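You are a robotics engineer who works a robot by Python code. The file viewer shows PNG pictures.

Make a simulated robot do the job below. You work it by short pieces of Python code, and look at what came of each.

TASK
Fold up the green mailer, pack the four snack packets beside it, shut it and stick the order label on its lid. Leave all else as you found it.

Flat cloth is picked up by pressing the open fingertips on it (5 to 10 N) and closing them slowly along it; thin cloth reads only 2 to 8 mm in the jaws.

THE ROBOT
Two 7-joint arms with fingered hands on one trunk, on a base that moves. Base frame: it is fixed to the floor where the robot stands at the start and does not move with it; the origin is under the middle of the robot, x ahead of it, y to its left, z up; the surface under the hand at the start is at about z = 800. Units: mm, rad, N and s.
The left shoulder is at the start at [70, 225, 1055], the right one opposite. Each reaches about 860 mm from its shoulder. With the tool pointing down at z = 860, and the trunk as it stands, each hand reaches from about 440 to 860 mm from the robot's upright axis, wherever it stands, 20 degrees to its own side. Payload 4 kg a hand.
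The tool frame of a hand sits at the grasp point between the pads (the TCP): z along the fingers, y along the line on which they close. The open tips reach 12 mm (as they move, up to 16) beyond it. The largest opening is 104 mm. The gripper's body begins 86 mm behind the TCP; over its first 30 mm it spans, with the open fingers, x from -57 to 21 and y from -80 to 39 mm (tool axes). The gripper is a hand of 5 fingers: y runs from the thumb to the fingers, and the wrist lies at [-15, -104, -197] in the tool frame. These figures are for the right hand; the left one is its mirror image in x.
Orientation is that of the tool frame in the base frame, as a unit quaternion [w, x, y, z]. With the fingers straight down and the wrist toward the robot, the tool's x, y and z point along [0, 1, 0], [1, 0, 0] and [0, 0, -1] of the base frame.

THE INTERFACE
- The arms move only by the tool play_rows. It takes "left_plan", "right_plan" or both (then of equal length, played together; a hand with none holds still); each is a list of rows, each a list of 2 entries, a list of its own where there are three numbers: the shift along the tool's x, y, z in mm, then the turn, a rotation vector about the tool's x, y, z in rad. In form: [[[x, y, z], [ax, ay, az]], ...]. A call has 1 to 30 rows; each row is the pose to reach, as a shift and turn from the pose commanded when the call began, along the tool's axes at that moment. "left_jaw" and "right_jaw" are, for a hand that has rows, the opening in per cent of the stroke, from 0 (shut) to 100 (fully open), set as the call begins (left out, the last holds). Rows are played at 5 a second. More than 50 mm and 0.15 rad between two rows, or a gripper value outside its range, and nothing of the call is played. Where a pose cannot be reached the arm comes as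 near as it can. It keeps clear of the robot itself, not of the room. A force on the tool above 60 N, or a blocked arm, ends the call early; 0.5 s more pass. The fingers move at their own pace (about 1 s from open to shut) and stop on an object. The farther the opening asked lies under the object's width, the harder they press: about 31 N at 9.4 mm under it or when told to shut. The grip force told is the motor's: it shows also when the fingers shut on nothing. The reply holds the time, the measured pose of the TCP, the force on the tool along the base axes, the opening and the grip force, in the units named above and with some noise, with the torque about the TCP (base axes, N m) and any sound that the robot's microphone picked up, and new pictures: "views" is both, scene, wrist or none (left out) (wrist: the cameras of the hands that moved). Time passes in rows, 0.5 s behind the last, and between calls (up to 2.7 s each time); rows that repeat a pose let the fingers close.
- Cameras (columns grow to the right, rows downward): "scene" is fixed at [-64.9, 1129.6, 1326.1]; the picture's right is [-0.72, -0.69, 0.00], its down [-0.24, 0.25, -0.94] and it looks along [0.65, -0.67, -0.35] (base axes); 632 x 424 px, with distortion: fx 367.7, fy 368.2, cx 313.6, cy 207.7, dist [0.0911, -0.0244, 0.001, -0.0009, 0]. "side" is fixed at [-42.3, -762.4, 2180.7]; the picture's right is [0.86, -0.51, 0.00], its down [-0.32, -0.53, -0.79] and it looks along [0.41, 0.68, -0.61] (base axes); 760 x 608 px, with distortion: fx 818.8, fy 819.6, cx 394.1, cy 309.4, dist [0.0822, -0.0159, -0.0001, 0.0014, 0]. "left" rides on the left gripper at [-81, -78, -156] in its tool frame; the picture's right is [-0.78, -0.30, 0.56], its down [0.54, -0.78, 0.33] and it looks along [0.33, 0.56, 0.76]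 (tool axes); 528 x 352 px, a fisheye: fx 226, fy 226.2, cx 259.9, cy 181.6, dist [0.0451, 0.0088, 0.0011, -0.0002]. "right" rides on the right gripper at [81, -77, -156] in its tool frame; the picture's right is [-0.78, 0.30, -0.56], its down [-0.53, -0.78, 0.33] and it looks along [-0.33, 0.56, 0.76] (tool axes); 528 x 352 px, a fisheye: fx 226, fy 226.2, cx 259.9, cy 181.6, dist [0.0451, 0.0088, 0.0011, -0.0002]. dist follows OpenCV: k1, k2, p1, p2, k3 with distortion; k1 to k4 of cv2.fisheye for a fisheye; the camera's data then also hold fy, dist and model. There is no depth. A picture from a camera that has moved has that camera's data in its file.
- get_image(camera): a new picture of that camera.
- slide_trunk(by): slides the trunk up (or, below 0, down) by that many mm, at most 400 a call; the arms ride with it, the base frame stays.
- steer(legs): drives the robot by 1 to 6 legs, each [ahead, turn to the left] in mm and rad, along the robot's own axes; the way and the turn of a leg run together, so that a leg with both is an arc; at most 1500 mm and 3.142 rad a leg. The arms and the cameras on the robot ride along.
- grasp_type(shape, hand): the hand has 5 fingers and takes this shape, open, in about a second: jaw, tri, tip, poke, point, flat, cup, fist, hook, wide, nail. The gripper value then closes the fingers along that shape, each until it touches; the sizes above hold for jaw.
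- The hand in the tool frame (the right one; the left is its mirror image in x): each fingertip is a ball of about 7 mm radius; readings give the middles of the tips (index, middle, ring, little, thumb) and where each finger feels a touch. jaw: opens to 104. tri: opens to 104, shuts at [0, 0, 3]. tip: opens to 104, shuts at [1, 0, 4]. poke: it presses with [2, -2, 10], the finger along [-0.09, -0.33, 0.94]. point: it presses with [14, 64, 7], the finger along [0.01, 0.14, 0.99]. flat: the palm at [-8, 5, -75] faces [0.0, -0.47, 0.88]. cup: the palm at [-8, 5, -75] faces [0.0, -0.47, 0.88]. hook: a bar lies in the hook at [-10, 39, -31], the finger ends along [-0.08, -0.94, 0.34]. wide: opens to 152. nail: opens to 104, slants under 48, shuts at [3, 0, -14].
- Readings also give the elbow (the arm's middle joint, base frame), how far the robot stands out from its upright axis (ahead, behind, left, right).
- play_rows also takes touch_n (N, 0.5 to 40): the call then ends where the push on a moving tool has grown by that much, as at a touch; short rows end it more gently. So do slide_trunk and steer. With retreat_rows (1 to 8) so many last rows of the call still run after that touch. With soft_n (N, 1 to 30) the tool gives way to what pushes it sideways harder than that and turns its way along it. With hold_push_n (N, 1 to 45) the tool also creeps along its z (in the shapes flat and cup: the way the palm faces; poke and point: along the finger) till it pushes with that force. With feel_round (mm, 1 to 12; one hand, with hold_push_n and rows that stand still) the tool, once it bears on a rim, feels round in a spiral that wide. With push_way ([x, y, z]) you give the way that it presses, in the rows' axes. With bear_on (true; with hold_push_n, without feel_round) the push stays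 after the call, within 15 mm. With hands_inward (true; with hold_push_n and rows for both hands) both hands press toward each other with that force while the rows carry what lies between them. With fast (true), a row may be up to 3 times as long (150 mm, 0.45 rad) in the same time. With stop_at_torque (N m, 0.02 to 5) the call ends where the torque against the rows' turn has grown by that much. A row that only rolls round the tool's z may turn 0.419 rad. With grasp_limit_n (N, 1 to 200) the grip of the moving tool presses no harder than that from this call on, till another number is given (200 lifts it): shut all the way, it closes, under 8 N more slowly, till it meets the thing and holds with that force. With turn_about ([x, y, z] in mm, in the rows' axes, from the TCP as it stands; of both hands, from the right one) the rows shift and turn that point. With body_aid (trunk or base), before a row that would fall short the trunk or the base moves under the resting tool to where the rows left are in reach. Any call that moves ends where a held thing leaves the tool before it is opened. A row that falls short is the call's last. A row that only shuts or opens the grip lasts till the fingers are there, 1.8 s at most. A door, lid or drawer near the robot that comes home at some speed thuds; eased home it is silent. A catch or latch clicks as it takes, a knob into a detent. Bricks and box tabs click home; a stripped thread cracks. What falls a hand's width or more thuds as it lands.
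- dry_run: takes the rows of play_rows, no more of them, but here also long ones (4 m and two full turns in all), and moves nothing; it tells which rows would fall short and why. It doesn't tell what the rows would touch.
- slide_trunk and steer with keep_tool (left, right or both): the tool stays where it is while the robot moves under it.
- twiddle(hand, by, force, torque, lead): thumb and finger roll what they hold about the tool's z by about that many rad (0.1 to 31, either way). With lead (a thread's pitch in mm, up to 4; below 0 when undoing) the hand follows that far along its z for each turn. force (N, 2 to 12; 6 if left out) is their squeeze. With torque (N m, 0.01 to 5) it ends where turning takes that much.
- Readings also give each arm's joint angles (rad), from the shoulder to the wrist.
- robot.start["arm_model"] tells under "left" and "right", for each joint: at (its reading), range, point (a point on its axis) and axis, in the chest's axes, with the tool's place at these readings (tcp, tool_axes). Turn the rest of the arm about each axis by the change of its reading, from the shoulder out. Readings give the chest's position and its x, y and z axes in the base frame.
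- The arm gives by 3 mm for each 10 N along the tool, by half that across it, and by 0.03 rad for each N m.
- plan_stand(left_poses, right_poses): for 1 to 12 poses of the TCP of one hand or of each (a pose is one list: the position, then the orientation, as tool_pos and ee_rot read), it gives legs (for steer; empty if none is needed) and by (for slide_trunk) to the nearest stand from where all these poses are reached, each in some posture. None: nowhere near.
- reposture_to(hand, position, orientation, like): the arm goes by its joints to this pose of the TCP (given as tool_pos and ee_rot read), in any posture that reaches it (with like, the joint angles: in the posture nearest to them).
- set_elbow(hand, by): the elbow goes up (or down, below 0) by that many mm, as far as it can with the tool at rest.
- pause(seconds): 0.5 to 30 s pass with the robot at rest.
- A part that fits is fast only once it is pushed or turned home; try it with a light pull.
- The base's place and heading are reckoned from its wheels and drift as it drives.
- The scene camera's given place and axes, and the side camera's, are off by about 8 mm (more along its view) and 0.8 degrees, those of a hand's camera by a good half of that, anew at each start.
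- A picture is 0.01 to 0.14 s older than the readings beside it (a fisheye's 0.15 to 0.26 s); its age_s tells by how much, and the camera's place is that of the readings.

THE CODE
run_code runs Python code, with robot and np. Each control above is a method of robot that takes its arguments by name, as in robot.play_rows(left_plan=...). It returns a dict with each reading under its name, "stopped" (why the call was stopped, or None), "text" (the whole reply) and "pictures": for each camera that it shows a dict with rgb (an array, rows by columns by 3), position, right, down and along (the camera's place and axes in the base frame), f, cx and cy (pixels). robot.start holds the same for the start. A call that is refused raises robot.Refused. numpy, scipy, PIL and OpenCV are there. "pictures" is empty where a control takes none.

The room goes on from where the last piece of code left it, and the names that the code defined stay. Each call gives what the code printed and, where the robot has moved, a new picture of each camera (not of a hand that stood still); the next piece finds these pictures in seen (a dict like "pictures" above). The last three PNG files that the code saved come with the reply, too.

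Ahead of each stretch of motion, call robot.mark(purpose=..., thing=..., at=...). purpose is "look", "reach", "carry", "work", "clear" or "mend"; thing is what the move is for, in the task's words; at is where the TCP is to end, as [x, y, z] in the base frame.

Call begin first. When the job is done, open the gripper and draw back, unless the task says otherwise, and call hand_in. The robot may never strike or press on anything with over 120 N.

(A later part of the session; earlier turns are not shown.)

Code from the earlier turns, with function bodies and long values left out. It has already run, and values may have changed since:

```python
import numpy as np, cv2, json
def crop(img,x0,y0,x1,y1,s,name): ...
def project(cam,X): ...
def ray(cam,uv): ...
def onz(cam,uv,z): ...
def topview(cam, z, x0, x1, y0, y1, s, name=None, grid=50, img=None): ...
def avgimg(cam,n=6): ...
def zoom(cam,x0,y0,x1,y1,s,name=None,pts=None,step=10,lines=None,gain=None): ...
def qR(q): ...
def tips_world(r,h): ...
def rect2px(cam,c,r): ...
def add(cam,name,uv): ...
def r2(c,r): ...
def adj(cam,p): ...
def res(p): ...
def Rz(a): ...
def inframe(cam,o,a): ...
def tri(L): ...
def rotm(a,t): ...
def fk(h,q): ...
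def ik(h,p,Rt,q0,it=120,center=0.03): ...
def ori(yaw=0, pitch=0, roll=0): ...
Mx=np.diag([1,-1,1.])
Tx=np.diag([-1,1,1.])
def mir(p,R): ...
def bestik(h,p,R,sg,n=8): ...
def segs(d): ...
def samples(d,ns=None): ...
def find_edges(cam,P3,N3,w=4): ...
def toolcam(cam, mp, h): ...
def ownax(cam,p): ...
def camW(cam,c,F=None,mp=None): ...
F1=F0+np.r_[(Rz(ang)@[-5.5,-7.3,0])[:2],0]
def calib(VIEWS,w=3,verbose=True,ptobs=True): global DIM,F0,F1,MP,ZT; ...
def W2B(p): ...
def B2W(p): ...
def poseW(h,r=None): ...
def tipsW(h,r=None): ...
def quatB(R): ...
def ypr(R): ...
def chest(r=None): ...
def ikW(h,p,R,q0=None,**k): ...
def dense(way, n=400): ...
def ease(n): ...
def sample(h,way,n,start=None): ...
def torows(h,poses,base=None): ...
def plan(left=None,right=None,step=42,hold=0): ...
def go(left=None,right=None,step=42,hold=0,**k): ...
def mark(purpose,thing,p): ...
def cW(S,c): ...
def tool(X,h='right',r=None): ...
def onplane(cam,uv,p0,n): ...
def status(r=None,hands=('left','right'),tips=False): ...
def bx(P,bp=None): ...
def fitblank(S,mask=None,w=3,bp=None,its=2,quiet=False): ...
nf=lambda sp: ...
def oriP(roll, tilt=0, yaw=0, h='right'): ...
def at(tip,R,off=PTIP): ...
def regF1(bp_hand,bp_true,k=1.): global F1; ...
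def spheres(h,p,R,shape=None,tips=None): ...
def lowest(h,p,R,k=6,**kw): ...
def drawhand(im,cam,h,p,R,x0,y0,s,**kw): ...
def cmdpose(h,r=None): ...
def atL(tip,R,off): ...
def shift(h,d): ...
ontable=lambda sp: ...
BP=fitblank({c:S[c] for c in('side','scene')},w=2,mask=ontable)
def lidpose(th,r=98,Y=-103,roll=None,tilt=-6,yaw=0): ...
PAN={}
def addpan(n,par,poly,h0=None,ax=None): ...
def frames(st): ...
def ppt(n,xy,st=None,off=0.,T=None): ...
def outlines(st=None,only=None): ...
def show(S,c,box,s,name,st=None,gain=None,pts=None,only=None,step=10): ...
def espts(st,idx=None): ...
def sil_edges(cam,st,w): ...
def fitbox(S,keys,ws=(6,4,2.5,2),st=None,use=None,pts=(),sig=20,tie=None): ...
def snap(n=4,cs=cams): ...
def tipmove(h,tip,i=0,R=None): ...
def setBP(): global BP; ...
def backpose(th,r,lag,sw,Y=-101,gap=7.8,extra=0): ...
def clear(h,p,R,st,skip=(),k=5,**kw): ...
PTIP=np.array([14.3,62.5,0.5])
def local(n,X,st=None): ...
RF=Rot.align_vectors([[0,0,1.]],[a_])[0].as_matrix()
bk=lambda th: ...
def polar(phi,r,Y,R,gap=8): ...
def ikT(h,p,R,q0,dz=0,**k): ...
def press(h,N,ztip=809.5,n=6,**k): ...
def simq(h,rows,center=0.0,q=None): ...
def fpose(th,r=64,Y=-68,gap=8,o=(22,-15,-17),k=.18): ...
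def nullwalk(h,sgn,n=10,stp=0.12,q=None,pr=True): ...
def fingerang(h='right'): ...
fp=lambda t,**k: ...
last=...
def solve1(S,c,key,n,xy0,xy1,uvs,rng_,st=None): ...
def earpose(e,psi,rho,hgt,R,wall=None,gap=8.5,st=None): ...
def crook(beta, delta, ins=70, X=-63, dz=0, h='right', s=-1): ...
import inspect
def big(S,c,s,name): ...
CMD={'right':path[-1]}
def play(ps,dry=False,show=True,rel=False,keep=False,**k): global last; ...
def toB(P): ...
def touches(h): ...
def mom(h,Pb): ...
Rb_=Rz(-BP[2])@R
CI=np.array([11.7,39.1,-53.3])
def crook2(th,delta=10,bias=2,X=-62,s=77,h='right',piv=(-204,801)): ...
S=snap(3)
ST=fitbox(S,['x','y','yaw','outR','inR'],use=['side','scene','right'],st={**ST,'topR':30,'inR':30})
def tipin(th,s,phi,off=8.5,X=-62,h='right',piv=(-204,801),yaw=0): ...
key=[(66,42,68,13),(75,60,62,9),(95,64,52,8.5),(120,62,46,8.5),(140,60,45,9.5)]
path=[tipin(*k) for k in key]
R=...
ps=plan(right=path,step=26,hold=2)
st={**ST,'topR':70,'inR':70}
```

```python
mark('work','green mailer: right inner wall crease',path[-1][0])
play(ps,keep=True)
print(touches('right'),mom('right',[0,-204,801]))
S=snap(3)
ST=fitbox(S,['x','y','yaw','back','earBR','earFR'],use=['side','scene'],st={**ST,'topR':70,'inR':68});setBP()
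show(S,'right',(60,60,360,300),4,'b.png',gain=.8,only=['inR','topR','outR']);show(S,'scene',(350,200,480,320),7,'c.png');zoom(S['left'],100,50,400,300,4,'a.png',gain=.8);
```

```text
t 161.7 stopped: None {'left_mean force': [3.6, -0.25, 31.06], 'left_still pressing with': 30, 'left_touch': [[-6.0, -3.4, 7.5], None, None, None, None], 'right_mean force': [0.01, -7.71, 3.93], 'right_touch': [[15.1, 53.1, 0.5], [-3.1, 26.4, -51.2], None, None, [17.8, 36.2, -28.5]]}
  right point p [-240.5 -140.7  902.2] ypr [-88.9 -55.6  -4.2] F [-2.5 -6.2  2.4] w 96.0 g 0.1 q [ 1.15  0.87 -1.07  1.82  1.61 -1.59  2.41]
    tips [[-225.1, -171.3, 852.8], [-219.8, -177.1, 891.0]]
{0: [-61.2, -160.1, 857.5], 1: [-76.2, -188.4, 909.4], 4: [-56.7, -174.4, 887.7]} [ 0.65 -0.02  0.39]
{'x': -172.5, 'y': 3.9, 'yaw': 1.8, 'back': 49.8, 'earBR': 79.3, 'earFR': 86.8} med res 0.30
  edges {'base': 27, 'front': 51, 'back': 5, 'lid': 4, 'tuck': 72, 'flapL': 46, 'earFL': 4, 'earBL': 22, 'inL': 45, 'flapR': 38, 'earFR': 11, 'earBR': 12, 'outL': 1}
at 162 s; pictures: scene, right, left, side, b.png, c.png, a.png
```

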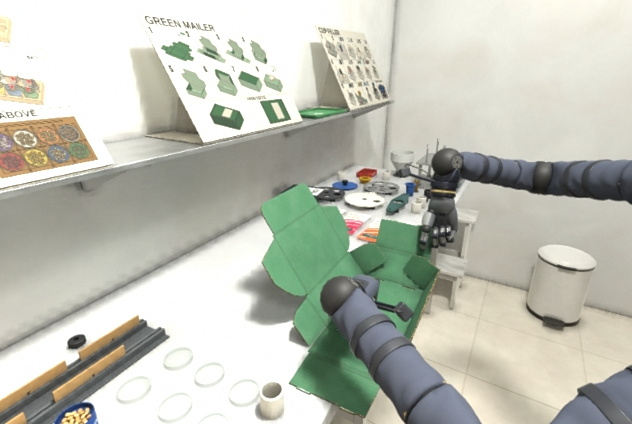

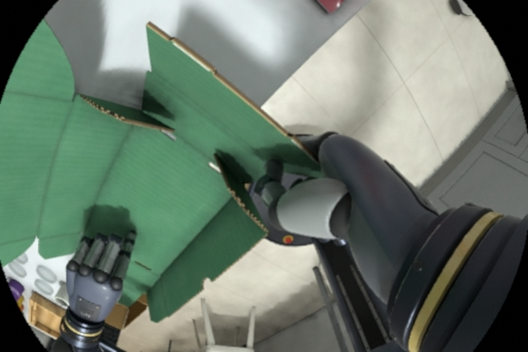

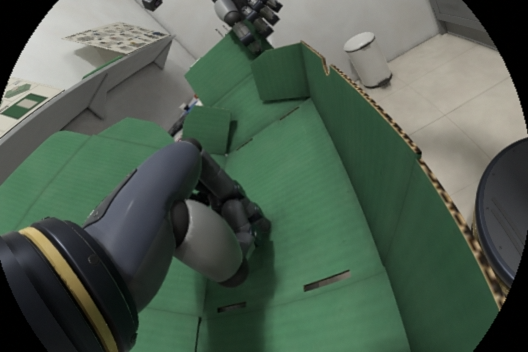

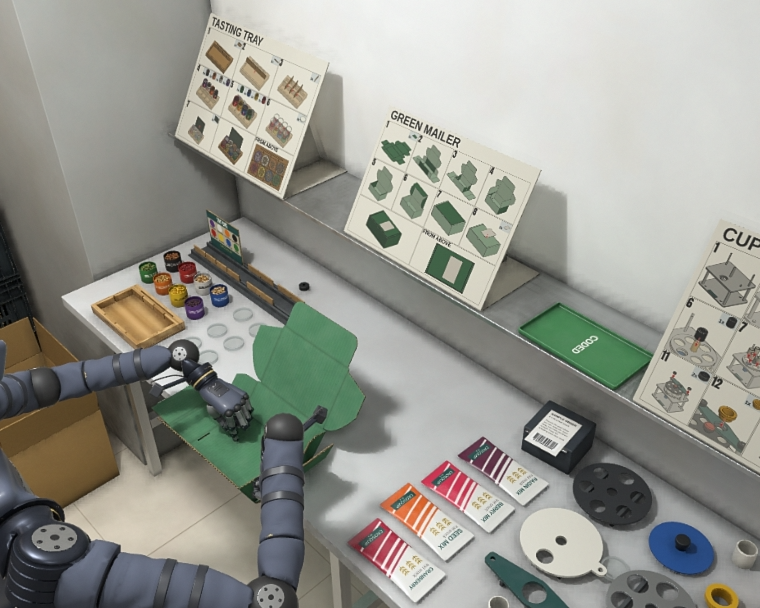

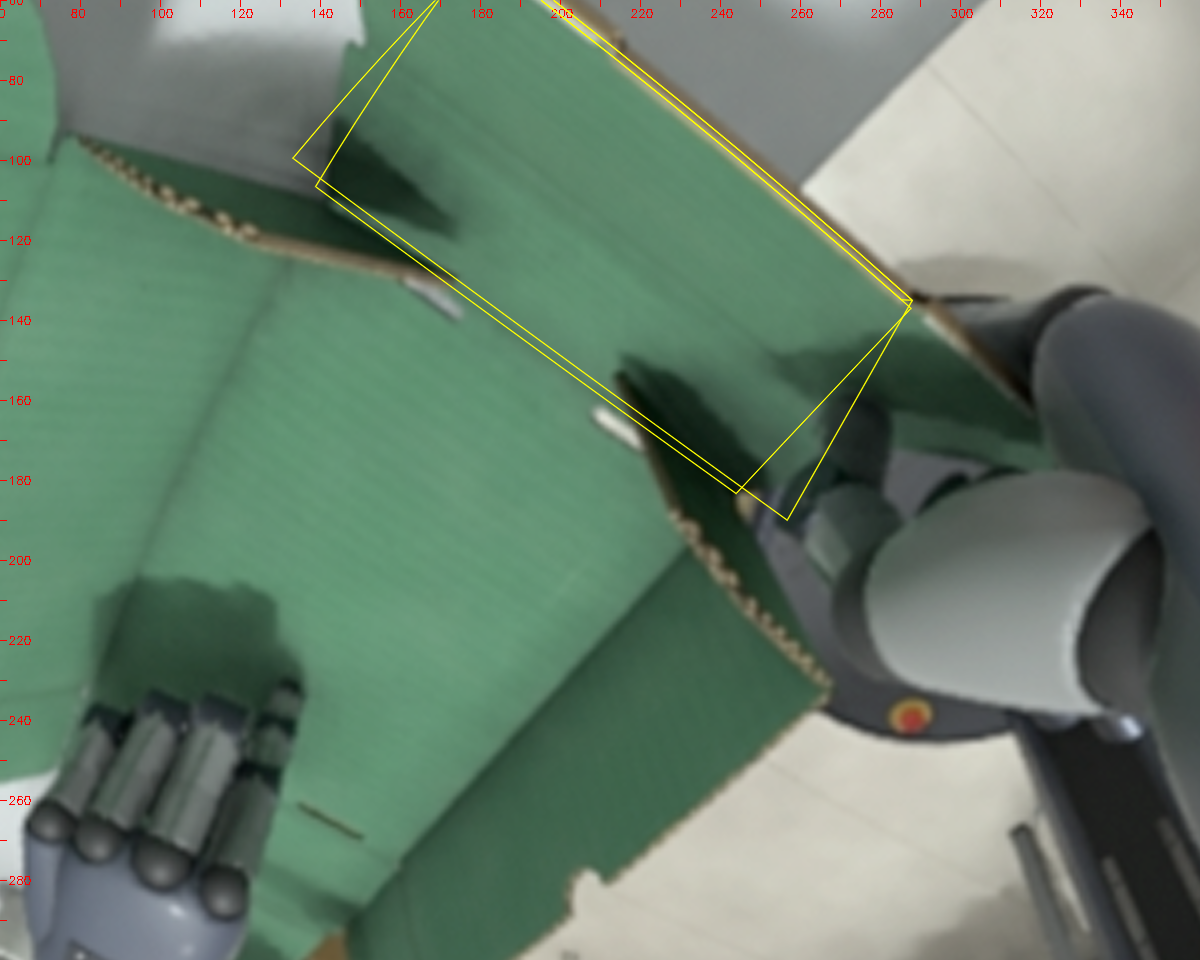

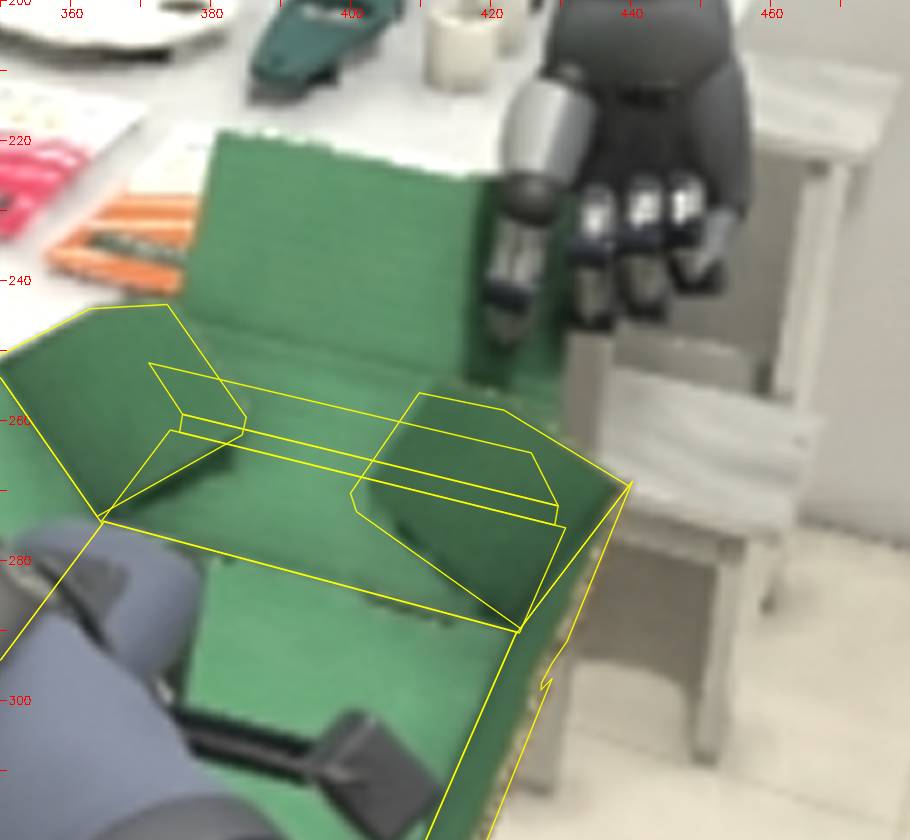

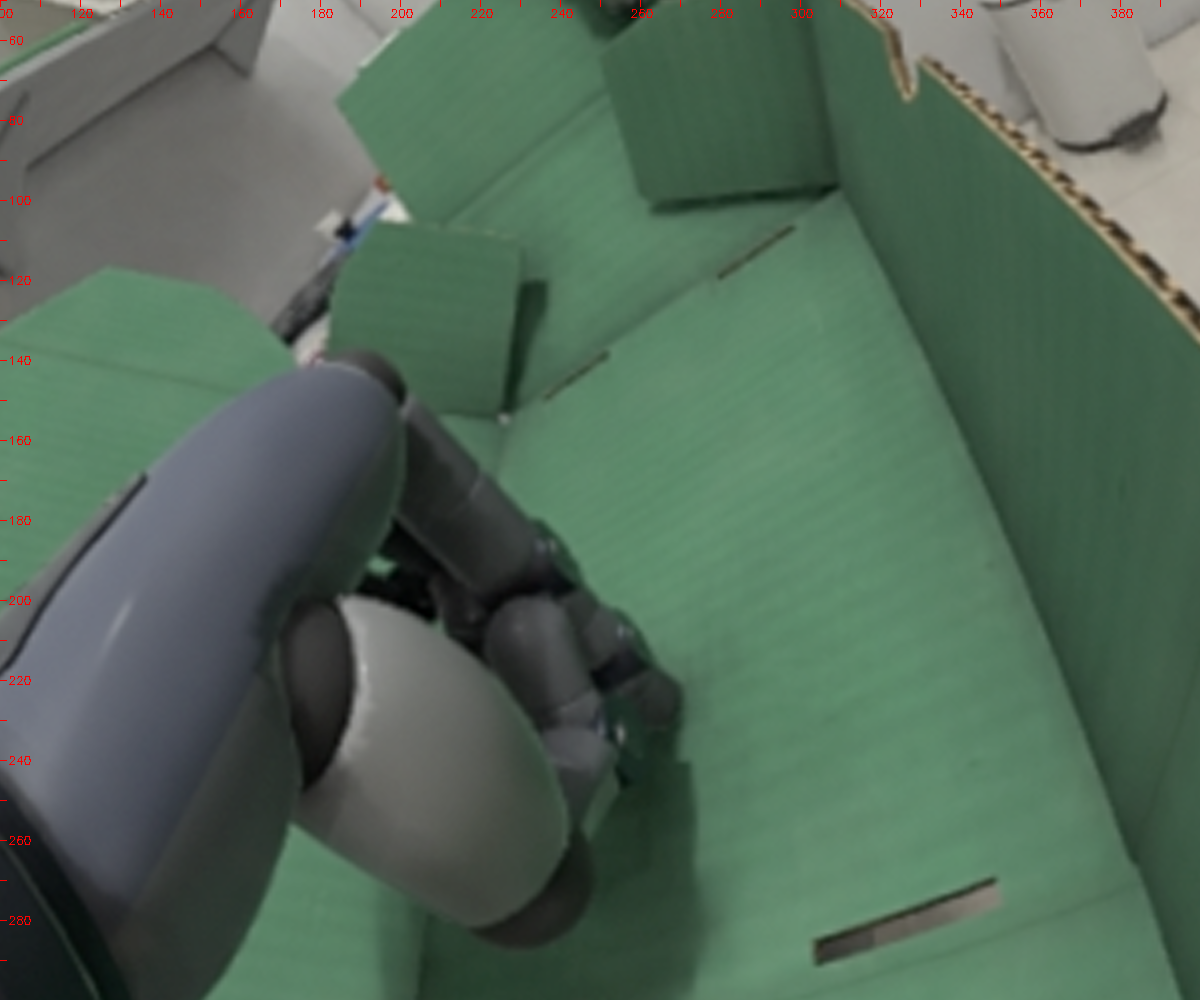

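```python
def tieR(d): d['topR']=d['inR']
pts=[('scene','inR',(71.6,-283.5),(381.3,218.7)),('right','inR',(71.6,-283.5),(148,22)),('right','outR',(78.5,-200),(147,71)),('left','inR',(71.6,-283.5),(184.5,76))]
st=fitbox(S,['outR','inR'],ws=(0,),st={**ST,'outR':45,'inR':10,'topR':10},pts=pts,tie=tieR)
ST=fitbox(S,['x','y','yaw','back','earBR','earFR','outR','inR'],use=['side','scene','right','left'],st=st,pts=pts,tie=tieR);setBP()
show(S,'right',(60,0,360,280),4,'b.png',gain=.8);show(S,'scene',(350,200,480,320),7,'c.png');show(S,'left',(150,0,400,200),4,'a.png',gain=.8);
print(touches('right'),touches('left'),mom('right',[0,-120.5,801]))
```

```text
{'outR': 45.2, 'inR': 9.7} med res 0.75
  edges {}
{'x': -172.8, 'y': 4.0, 'yaw': 1.8, 'back': 49.9, 'earBR': 77.1, 'earFR': 86.0, 'outR': 46.3, 'inR': 9.6} med res 0.27
  edges {'base': 29, 'front': 93, 'back': 9, 'lid': 6, 'tuck': 93, 'flapL': 46, 'earFL': 21, 'earBL': 34, 'inL': 48, 'flapR': 57, 'earFR': 16, 'earBR': 17, 'outR': 10, 'topR': 3, 'inR': 69, 'outL': 1}
{0: [-57.5, -171.4, 857.5], 1: [-72.2, -199.7, 909.4], 4: [-52.9, -185.6, 887.7]} {0: [0.3, 48.1, 802.7]} [ 0.28 -0.03  0.17]
at 162 s; pictures: b.png, c.png, a.png
```

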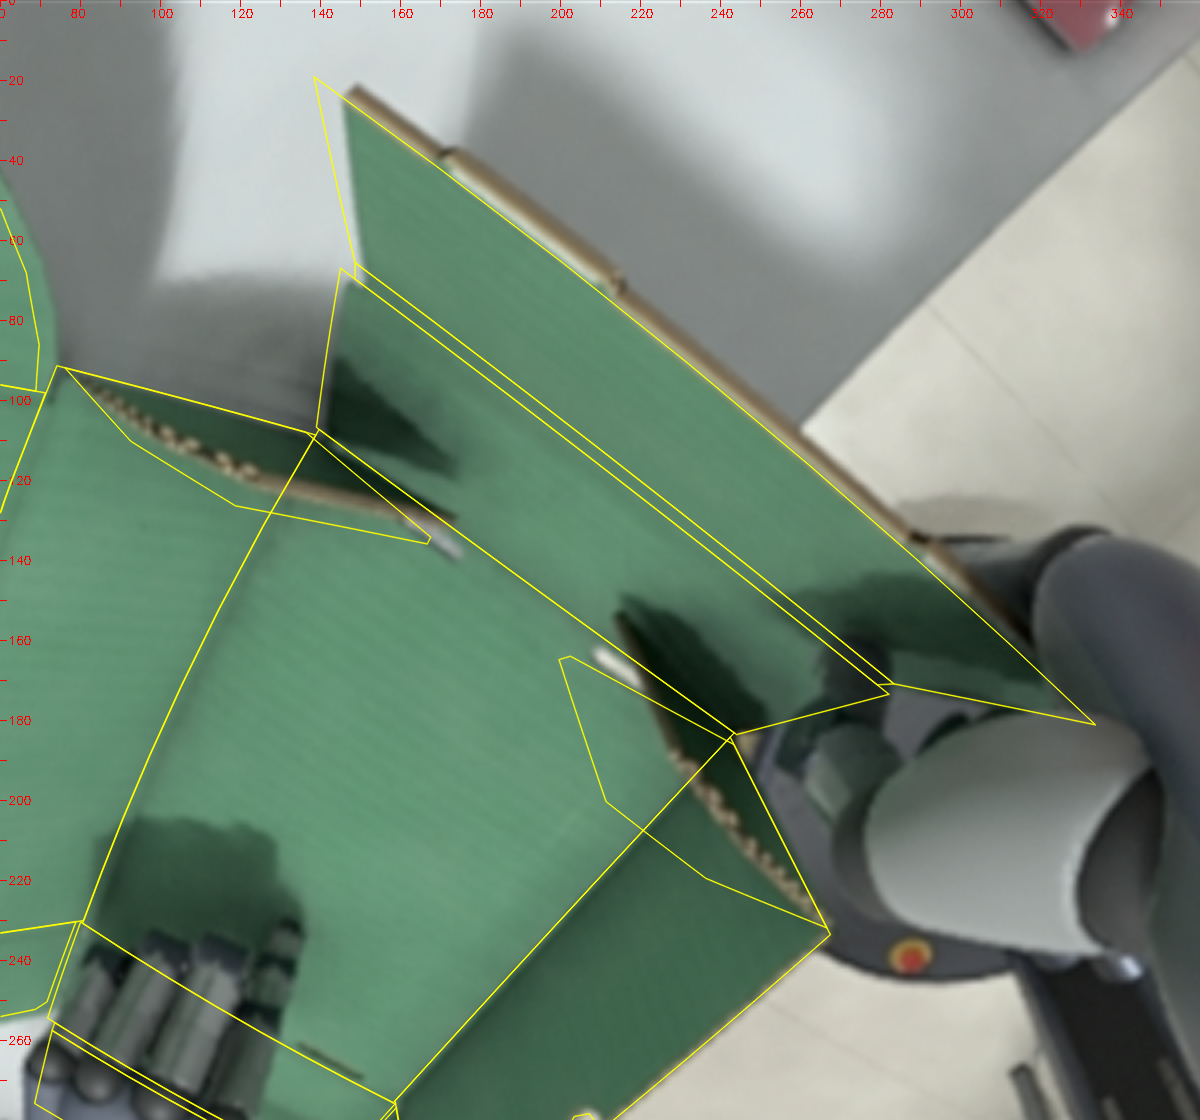

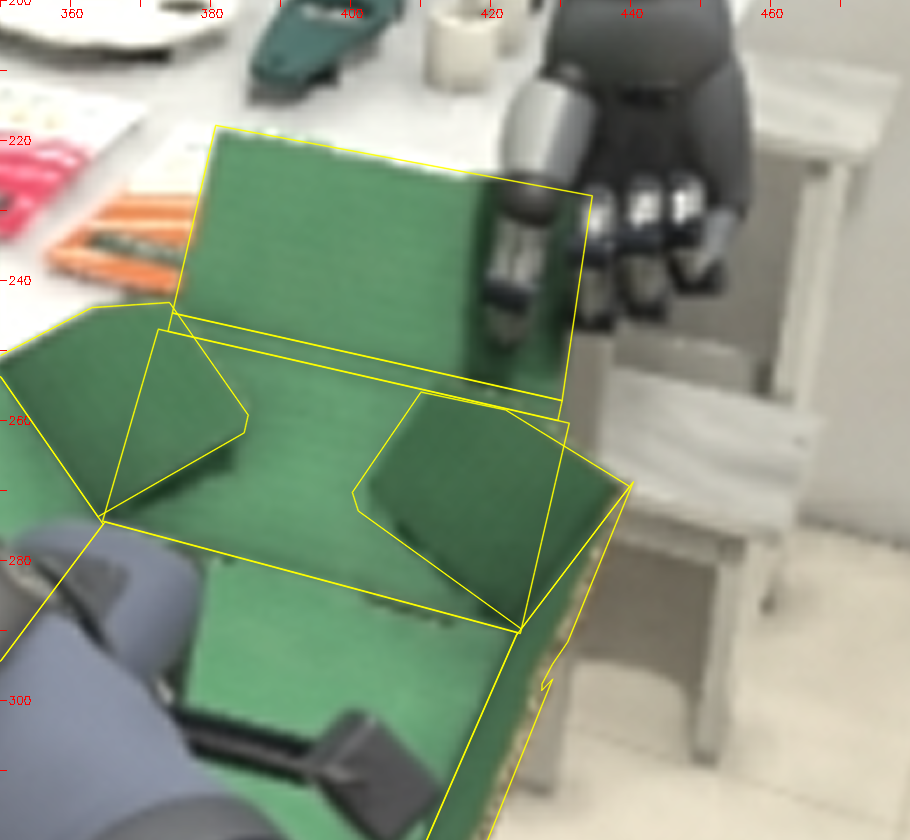

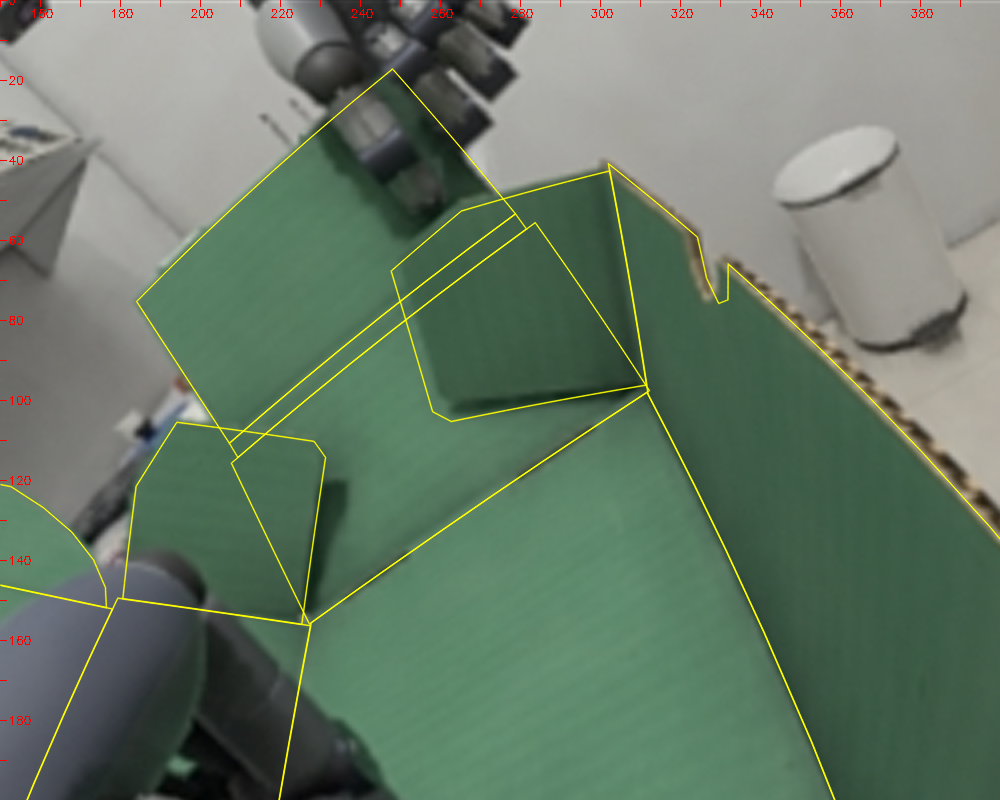

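```python
ST['earBR']=72;ST['earFR']=74
am=robot.start['arm_model']['right'];print([j['range'] for j in am['joints']] if 'joints' in am else am.keys())
CT=np.array([15,37,-24.])
def stR(a,b,st=None,side='R'): return {**(st or ST),'out'+side:a,'top'+side:(b-a)/2,'in'+side:(b-a)/2}
def crook3(a,b,delta,s=33,X=-55,h='right'):
    side='R' if h=='right' else 'L';sy=-1 if h=='right' else 1
    c=ppt('in'+side,(X,sy*(204+s)),stR(a,b,side=side),off=1.2)
    R=rotm([1,0,0],-np.radians(b+delta))@oriP(0)@RF
    if h=='left': R=Mx@R@Tx
    R=Rz(BP[2])@R
    return c-R@(CT*[-sy,1,1]),R
def handgap(pl,pr,shl=None,shr=None,tl=None,tr=None):
    n1,P1,r1=spheres('left',*pl,tips=tl);n2,P2,r2=spheres('right',*pr,tips=tr)
    D=np.linalg.norm(P1[:,None]-P2[None],axis=2)-r1[:,None]-r2[None];i,j=np.unravel_index(D.argmin(),D.shape)
    return '%s/%s %.0f'%(n1[i],n2[j],D[i,j])
print(crook3(46.3,65.5,-19.5)[0].round(1),poseW('right')[0].round(1),CMD['right'][0].round(1))
key=[(40,66,-5),(30,72,5),(15,82,6),(4,90,6),(-1,96,6),(-1,105,6),(-1,112,6)]
path=[crook3(*k) for k in key]
Q=simq('right',path)
for k,(p,R),(q,e,pts) in zip(key,path,Q):
    print(k,p.round(0),q.round(2),round(e,1),handgap(poseW('left'),(p,R)),'|',clear('right',p,R,stR(k[0],k[1]),k=7))
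print(np.round(Q[-1][2]))
```

```text
dict_keys(['at', 'range', 'point', 'axis', 'slides', 'tcp', 'tool_axes'])
[-239.5 -148.9  910.6] [-240.5 -140.7  902.2] [-240.6 -140.5  899.9]
(40, 66, -5) [-239. -152.  893.] [ 1.26  0.78 -1.17  1.81  1.48 -1.78  2.51] 0.0 f1/th 214 | f1/inR -4 f0/inR -1 thtip/inR -0 tip0/inR 4 tip0/topR 4 palm/inR 6 tip0/outR 7
(30, 72, 5) [-239. -157.  871.] [ 1.31  0.66 -1.3   1.79  1.35 -1.94  2.61] 0.0 f0/wrist 204 | f0/inR -9 f1/inR -3 thtip/inR 0 palm/inR 7 tip0/inR 8 tip0/topR 9 f2/inR 13
(15, 82, 6) [-239. -162.  844.] [ 1.34  0.57 -1.44  1.74  1.26 -2.01  2.66] 0.3 palm/wrist 172 | f0/inR -10 f1/inR -3 thtip/inR 0 palm/inR 7 tip0/inR 8 tip0/topR 10 f2/inR 14
(4, 90, 6) [-239. -163.  823.] [ 1.4   0.49 -1.61  1.69  1.26 -2.01  2.72] 0.4 palm/wrist 137 | f0/inR -10 f1/inR -3 thtip/inR 0 th/earFR 7 palm/inR 7 tip0/inR 8 tip0/topR 10
(-1, 96, 6) [-239. -162.  812.] [ 1.44  0.42 -1.73  1.64  1.28 -2.01  2.76] 0.3 palm/wrist 109 | f0/inR -10 th/earFR -8 f1/inR -3 thtip/inR 0 palm/inR 7 tip0/inR 8 tip0/topR 10
(-1, 105, 6) [-239. -161.  806.] [ 1.52  0.29 -1.92  1.56  1.35 -2.01  2.82] 0.4 palm/wrist 75 | th/earFR -11 f0/inR -10 f1/inR -3 thtip/inR 0 palm/earFR 6 palm/inR 7 tip0/inR 8
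(-1, 112, 6) [-239. -161.  801.] [ 1.56  0.19 -2.05  1.48  1.42 -2.01  2.85] 0.2 palm/wrist 50 | th/earFR -13 f0/inR -10 palm/earFR -6 f1/inR -3 thtip/inR 0 tip2/earFR 6 tip1/earFR 6
[[-665. -159. 1114.]
 [-663. -229. 1114.]
 [-566. -245. 1114.]
 [-335. -266. 1103.]
 [-293. -186. 1058.]
 [-244.   -5.  961.]
 [-246.  -49.  929.]]
at 162 s; pictures: none, as the robot has not moved
```

```python
print(np.round(am['range'],2).tolist())
p0,R0=poseW('right');tip0=toB(tipsW('right')[0]);print('tip',tip0.round(1),'thumb',toB(tipsW('right')[4]).round(1))
for a,b in [(46,65),(47,66),(48,66),(49,66),(48,68)]: print(a,b,clear('right',p0,R0,stR(a,b),k=6))
def RR(phi,yaw,roll,h='right'):
    R=rotm([1,0,0],-np.radians(phi))@Rz(np.radians(yaw))@oriP(roll)@RF
    return Rz(BP[2])@(R if h=='right' else Mx@R@Tx)
st=stR(47.5,66)
for yw,rl,dx in [(-50,0,-8),(-35,30,-8),(-25,45,-8),(-10,60,-9)]:
    print('--',yw,rl,dx)
    path=[at(bx(tip0+[dx*min(1,f*1.5),0,0]),RR(46+8*min(1,f*3),yw*f,rl*f)) for f in (.2,.4,.6,.8,1)]
    Q=simq('right',path)
    for (p,R),(q,e,pts) in zip(path,Q): print(q.round(2),round(e,1),toB(p+R@[17.1,31.4,-26.8]).round(0),clear('right',p,R,st,k=4))
```

```text
[[-1.15, 2.97], [-0.4, 2.57], [-2.57, 2.57], [0.03, 2.51], [-2.86, 2.86], [-2.01, 2.01], [-3.0, 3.0]]
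tip [ -57.8 -173.5  852.8] thumb [ -52.6 -179.5  891. ]
46 65 tip0/outR -5 tip0/topR -4 f1/inR -4 tip0/inR -3 f0/inR -2 f0/topR -1
47 66 tip0/outR -4 tip0/topR -3 f1/inR -3 tip0/inR -1 f0/inR -0 f0/topR 0
48 66 f1/inR -3 tip0/outR -2 tip0/topR -2 tip0/inR -0 thtip/inR 0 f0/inR 1
49 66 f1/inR -3 thtip/inR -1 tip0/outR -1 tip0/topR -0 tip0/inR 1 f0/inR 2
48 68 f1/inR -3 tip0/outR -2 tip0/topR -1 thtip/inR -1 tip0/inR 0 f0/inR 1
-- -50 0 -8
[ 1.16  0.88 -1.1   1.98  1.44 -1.56  2.63] 0.0 [ -61. -174.  894.] tip0/topR -8 tip0/outR -8 f0/inR -6 tip0/inR -6
[ 1.14  0.89 -1.13  2.13  1.24 -1.53  2.84] 0.0 [ -69. -172.  894.] tip0/topR -8 tip0/outR -8 f0/inR -7 tip0/inR -7
[ 1.05  0.9  -1.11  2.26  1.01 -1.54  3.  ] 4.7 [ -77. -171.  893.] tip0/topR -8 f0/inR -8 tip0/inR -8 tip0/outR -8
[ 0.71  0.76 -0.83  2.35  0.66 -1.72  3.  ] 1.0 [ -83. -169.  891.] tip0/topR -8 tip0/outR -8 f0/inR -6 tip0/inR -6
[ 0.53  0.65 -0.78  2.41  0.33 -1.77  3.  ] 0.1 [ -87. -167.  888.] tip0/topR -8 tip0/outR -8 f0/topR -3 f0/inR -3
-- -35 30 -8
[ 1.16  0.89 -1.1   1.99  1.44 -1.56  2.51] 0.0 [ -62. -174.  894.] tip0/topR -8 tip0/outR -8 f0/inR -6 tip0/inR -6
[ 1.14  0.92 -1.14  2.14  1.24 -1.53  2.6 ] 0.0 [ -71. -171.  893.] tip0/topR -8 tip0/outR -8 f0/inR -7 tip0/inR -7
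[ 1.1   0.96 -1.17  2.27  1.03 -1.47  2.67] 0.0 [ -79. -170.  892.] tip0/topR -8 tip0/outR -8 f0/inR -7 tip0/inR -7
[ 1.04  0.97 -1.23  2.38  0.78 -1.46  2.74] 0.0 [ -86. -168.  889.] tip0/topR -8 tip0/outR -8 f0/inR -7 tip0/inR -7
[ 0.98  0.96 -1.31  2.44  0.5  -1.48  2.8 ] 0.0 [ -91. -166.  885.] tip0/topR -8 tip0/outR -8 f0/inR -6 tip0/inR -6
-- -25 45 -8
[ 1.16  0.89 -1.1   1.98  1.45 -1.56  2.44] 0.0 [ -62. -174.  894.] tip0/topR -8 tip0/outR -8 f0/inR -6 tip0/inR -6
[ 1.14  0.93 -1.13  2.13  1.27 -1.52  2.45] 0.0 [ -71. -171.  893.] tip0/topR -8 tip0/outR -8 f0/inR -7 tip0/inR -7
[ 1.09  0.99 -1.16  2.26  1.09 -1.44  2.44] 0.0 [ -80. -170.  891.] tip0/topR -8 tip0/outR -8 f0/inR -7 tip0/inR -7
[ 1.04  1.04 -1.21  2.36  0.87 -1.37  2.43] 0.0 [ -87. -170.  888.] tip0/topR -8 tip0/outR -7 f0/inR -7 tip0/inR -7
[ 0.97  1.08 -1.27  2.43  0.61 -1.31  2.42] 0.0 [ -92. -170.  884.] tip0/topR -8 tip0/outR -7 f0/inR -7 tip0/inR -7
-- -10 60 -9
[ 1.16  0.89 -1.09  1.96  1.47 -1.57  2.35] 0.0 [ -62. -174.  894.] tip0/topR -8 tip0/outR -8 f0/inR -6 tip0/inR -6
[ 1.14  0.94 -1.12  2.09  1.34 -1.53  2.27] 0.0 [ -71. -172.  894.] tip0/topR -8 tip0/outR -8 f0/inR -7 tip0/inR -7
[ 1.09  1.02 -1.13  2.2   1.22 -1.41  2.14] 0.0 [ -80. -173.  892.] tip0/topR -8 tip0/outR -8 f0/inR -7 tip0/inR -7
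[ 1.04  1.11 -1.15  2.28  1.09 -1.27  2.  ] 0.0 [ -87. -174.  889.] tip0/topR -8 tip0/outR -7 f0/inR -6 tip0/inR -6
[ 0.98  1.19 -1.17  2.33  0.96 -1.11  1.85] 0.0 [ -92. -176.  886.] tip0/topR -7 tip0/outR -6 f0/inR -6 tip0/inR -6
at 162 s; pictures: none, as the robot has not moved
```

```python
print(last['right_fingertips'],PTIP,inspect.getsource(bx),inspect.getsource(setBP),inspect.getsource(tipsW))
print(ypr(R0).round(1),ypr(RR(46,0,0)).round(1),bx(tip0).round(1),tipsW('right')[0].round(1))
```

```text
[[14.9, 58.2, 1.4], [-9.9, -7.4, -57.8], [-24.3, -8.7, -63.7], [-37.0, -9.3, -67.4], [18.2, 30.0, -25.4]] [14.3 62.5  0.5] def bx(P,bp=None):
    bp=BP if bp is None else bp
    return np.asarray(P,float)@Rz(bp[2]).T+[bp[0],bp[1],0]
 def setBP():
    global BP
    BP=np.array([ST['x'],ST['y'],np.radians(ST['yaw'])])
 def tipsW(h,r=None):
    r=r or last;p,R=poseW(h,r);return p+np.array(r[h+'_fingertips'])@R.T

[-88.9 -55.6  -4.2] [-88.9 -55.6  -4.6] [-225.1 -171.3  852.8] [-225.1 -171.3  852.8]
at 162 s; pictures: none, as the robot has not moved
```

```python
ST=stR(48,66)
tipn=toB(p0+R0@np.array([13.9,63.5,-.4]));print(tipn.round(1))
tgt=at(bx(tipn+[-6,-1.5,3]),RR(51,0,0),np.array([13.9,63.5,-.4]))
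mark('work','green mailer: right side wall',tgt[0])
play({'right':[tgt,tgt]},keep=True)
print(touches('right'))
last=robot.grasp_type(shape='jaw',hand='right');status(tips=True)
print(touches('right'),toB(tipsW('right')).round(1).tolist())
S=snap(3)
ST=fitbox(S,['x','y','yaw','back','outR','inR'],use=['side','scene','left'],tie=tieR);setBP()
show(S,'right',(60,0,360,280),4,'b.png',gain=.8);show(S,'scene',(350,200,480,320),7,'c.png');
```

```text
[ -58.7 -178.1  849.5]
t 162.9 stopped: None {'left_still pressing with': 30, 'left_touch': [[-6.1, -1.7, 8.3], None, None, None, None], 'right_touch': [[12.6, 55.0, -0.1], None, None, None, [17.1, 36.2, -30.5]]}
  right point p [-245.8 -134.2  903.8] ypr [-88.6 -50.4  -3.9] F [ 1.6  0.2 -0.7] w 96.0 g 0.1 q [ 1.19  0.83 -1.1   1.85  1.56 -1.66  2.48]
    tips [[-231.9, -171.0, 856.0], [-225.1, -174.1, 896.7]]
{0: [-64.9, -170.4, 860.9], 4: [-58.4, -181.6, 894.6]}
t 164.0 stopped: None {'left_still pressing with': 30, 'left_touch': [[-5.1, 0.9, 9.6], None, None, None, None], 'right_touch': [[8.1, 50.0, -4.9], None, None, None, None]}
  left poke p [-170.3   56.4  811.7] ypr [-82.   20.9   0.1] F [-4.   9.4 31.1] w 0.2 g 0.0 q [ 0.84  0.52 -0.86  1.38  1.73 -1.07 -1.03]
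    tips [[-173.0, 58.1, 809.0], [-179.0, 73.9, 848.3]]
  right jaw p [-246.3 -136.2  903.5] ypr [-88.8 -50.3  -4. ] F [ 1.3 -1.1 -0.7] w 97.6 g 0.0 q [ 1.19  0.83 -1.1   1.85  1.56 -1.66  2.48]
    tips [[-238.7, -171.0, 855.5], [-245.8, -99.1, 944.1]]
{0: [-69.7, -173.2, 867.8]} [[-71.3, -172.8, 855.5], [-90.7, -170.9, 857.8], [-105.0, -169.4, 865.0], [-120.2, -182.2, 877.7], [-76.2, -100.8, 944.1]]
{'x': -172.9, 'y': 3.7, 'yaw': 1.7, 'back': 49.7, 'outR': 50.2, 'inR': 14.8} med res 0.27
  edges {'base': 28, 'front': 43, 'lid': 8, 'tuck': 92, 'flapL': 46, 'earFL': 5, 'earBL': 22, 'inL': 45, 'flapR': 58, 'earFR': 13, 'outR': 4, 'topR': 3, 'inR': 57, 'outL': 1, 'earBR': 6}
at 167 s; pictures: scene, right, side, b.png, c.png
```

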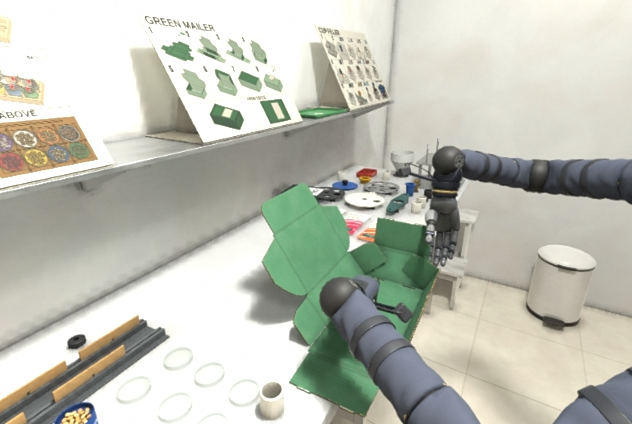

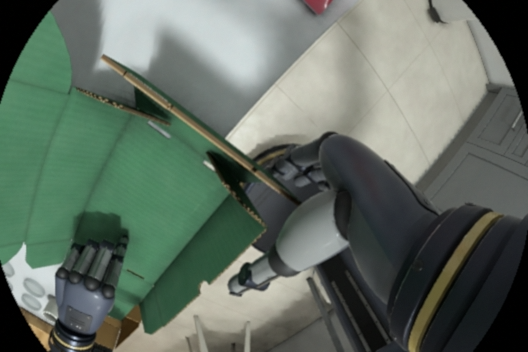

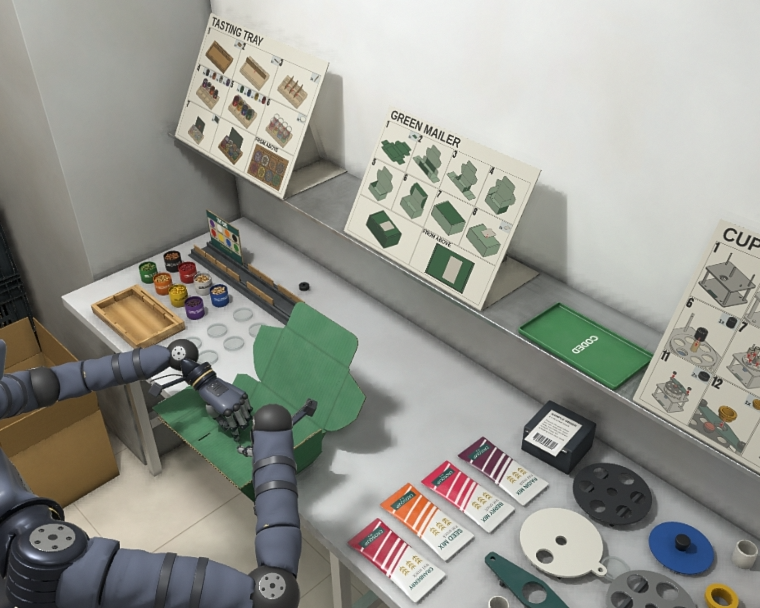

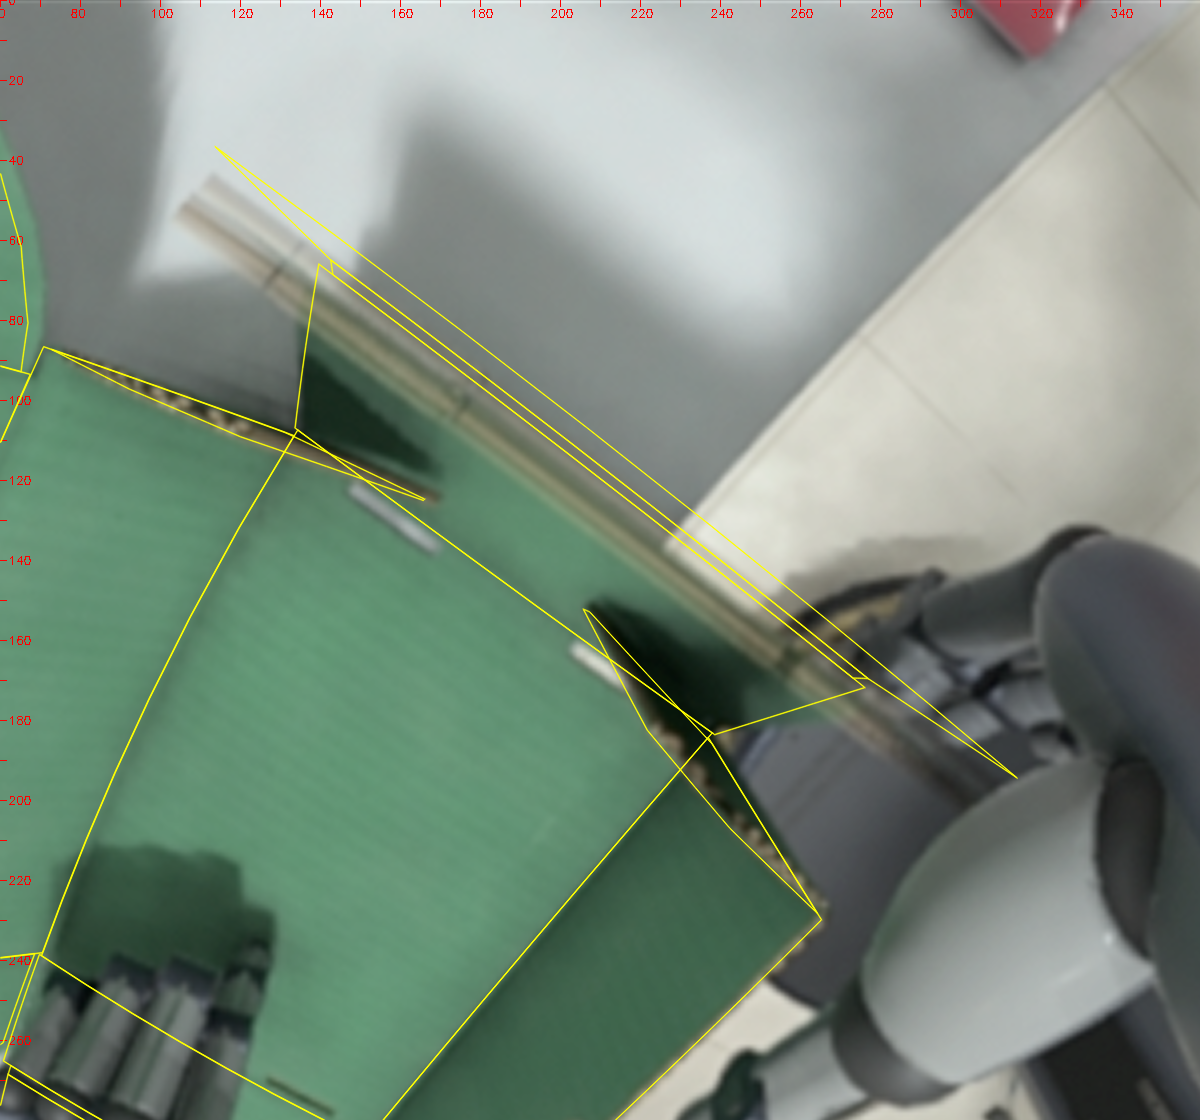

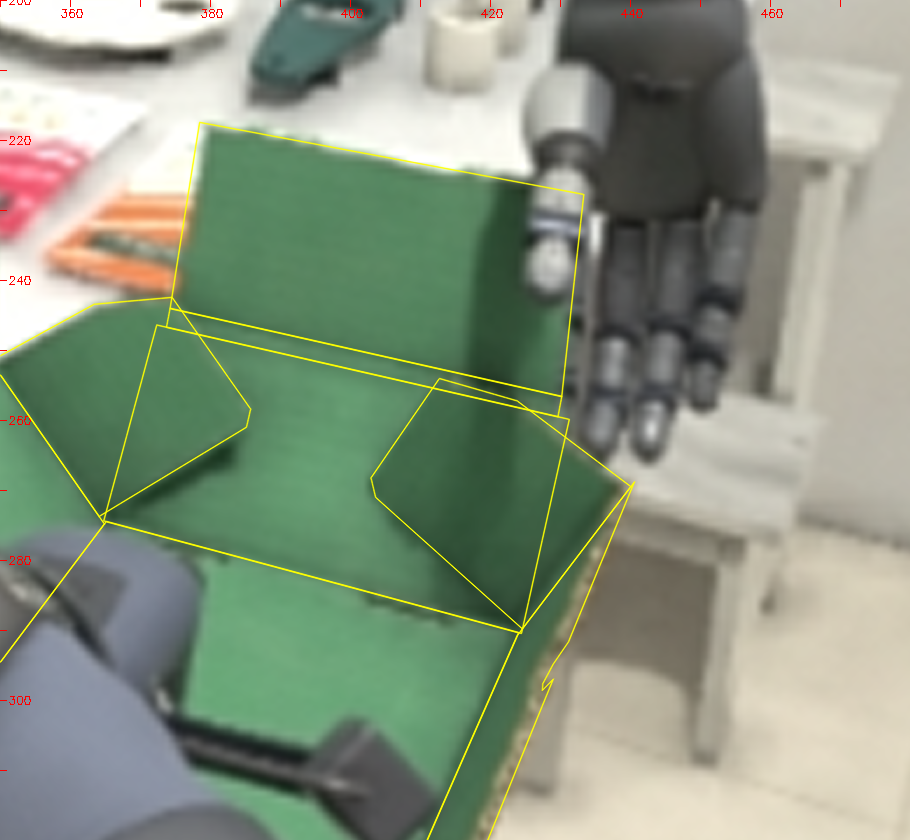

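```python
S=snap(3)
ST=fitbox(S,['outR','inR'],use=['side','scene','left','right'],tie=tieR,st=stR(50,84));setBP()
show(S,'right',(60,0,360,280),4,'b.png',gain=.8,only=['inR','topR','outR']);show(S,'left',(150,0,400,200),4,'a.png',gain=.8,only=['inR','topR','outR']);
JT=np.array([6,59,3.])
def RJ(pitch,yaw=0,h='right',roll=0):
    R=Rz(np.radians(yaw))@rotm([1,0,0],-np.radians(pitch))@oriP(roll)
    return Rz(BP[2])@(R if h=='right' else Mx@R@Tx)
def pushout(a,r,X,pitch,yaw=0,gap=8.5,h='right'):
    sy=-1 if h=='right' else 1;side='R' if h=='right' else 'L'
    tip=ppt('out'+side,(X,sy*(120.5+r)),stR(a,a,side=side),off=-gap)
    return at(tip,RJ(pitch,yaw,h),JT*[-sy,1,1])
key=[(58,74,-64,38,-10),(70,70,-42,38,-10),(85,68,-22,40,-6),(100,68,-14,44,0),(112,68,-14,48,0),(123,68,-14,52,0)]
path=[pushout(*k) for k in key];Q=simq('right',path)
for k,(p,R),(q,e,pts) in zip(key,path,Q):
    print(k,p.round(0),q.round(2),round(e,1),handgap(poseW('left'),(p,R)),'|',clear('right',p,R,stR(k[0],k[0]+32),k=7))
```

```text
{'outR': 56.6, 'inR': 14.1} med res 0.32
  edges {'base': 25, 'front': 44, 'back': 3, 'lid': 8, 'tuck': 92, 'flapL': 46, 'earBL': 31, 'inL': 47, 'flapR': 59, 'earFR': 15, 'earBR': 12, 'outR': 27, 'topR': 17, 'inR': 78, 'earFL': 13, 'outL': 1}
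(58, 74, -64, 38, -10) [-233. -130.  908.] [ 1.18  0.85 -1.08  1.91  1.5  -1.59  2.72] 0.0 f0/thtip 151 | tip1/outR -4 tip1/topR 0 tip0/outR 1 tip0/topR 1 tip1/inR 2 f1/inR 3 f1/topR 3
(70, 70, -42, 38, -10) [-211. -115.  913.] [ 1.21  0.78 -1.1   1.82  1.49 -1.6   2.71] 0.0 f0/thtip 134 | tip2/topR -8 tip1/outR -5 tip2/outR -5 tip2/inR -4 tip1/topR -3 f2/inR -2 f2/topR -1
(85, 68, -22, 40, -6) [-194.  -96.  916.] [ 1.26  0.68 -1.12  1.71  1.47 -1.65  2.64] 0.0 f0/thtip 113 | tip2/earFR -7 tip2/outR -7 tip1/earFR -7 f1/earFR -5 tip1/outR -4 tip2/topR -3 f2/earFR -2
(100, 68, -14, 44, 0) [-191.  -75.  915.] [ 1.31  0.58 -1.17  1.63  1.45 -1.7   2.56] 0.0 f0/thtip 90 | tip2/outR -4 tip2/topR -2 tip1/outR -2 tip0/outR 1 tip3/earFR 2 tip1/topR 4 tip2/inR 5
(112, 68, -14, 48, 0) [-191.  -58.  910.] [ 1.33  0.51 -1.21  1.61  1.42 -1.74  2.61] 0.0 f0/thtip 70 | tip2/outR -2 tip1/outR -2 tip2/topR -2 tip0/outR 1 tip1/topR 4 tip2/inR 5 tip0/topR 7
(123, 68, -14, 52, 0) [-192.  -43.  902.] [ 1.35  0.44 -1.25  1.57  1.38 -1.78  2.65] 0.0 f0/thtip 50 | tip1/outR -2 tip2/outR -1 tip2/topR -1 tip0/outR 0 tip1/topR 4 tip2/inR 5 tip0/topR 7
at 168 s; pictures: b.png, a.png
```

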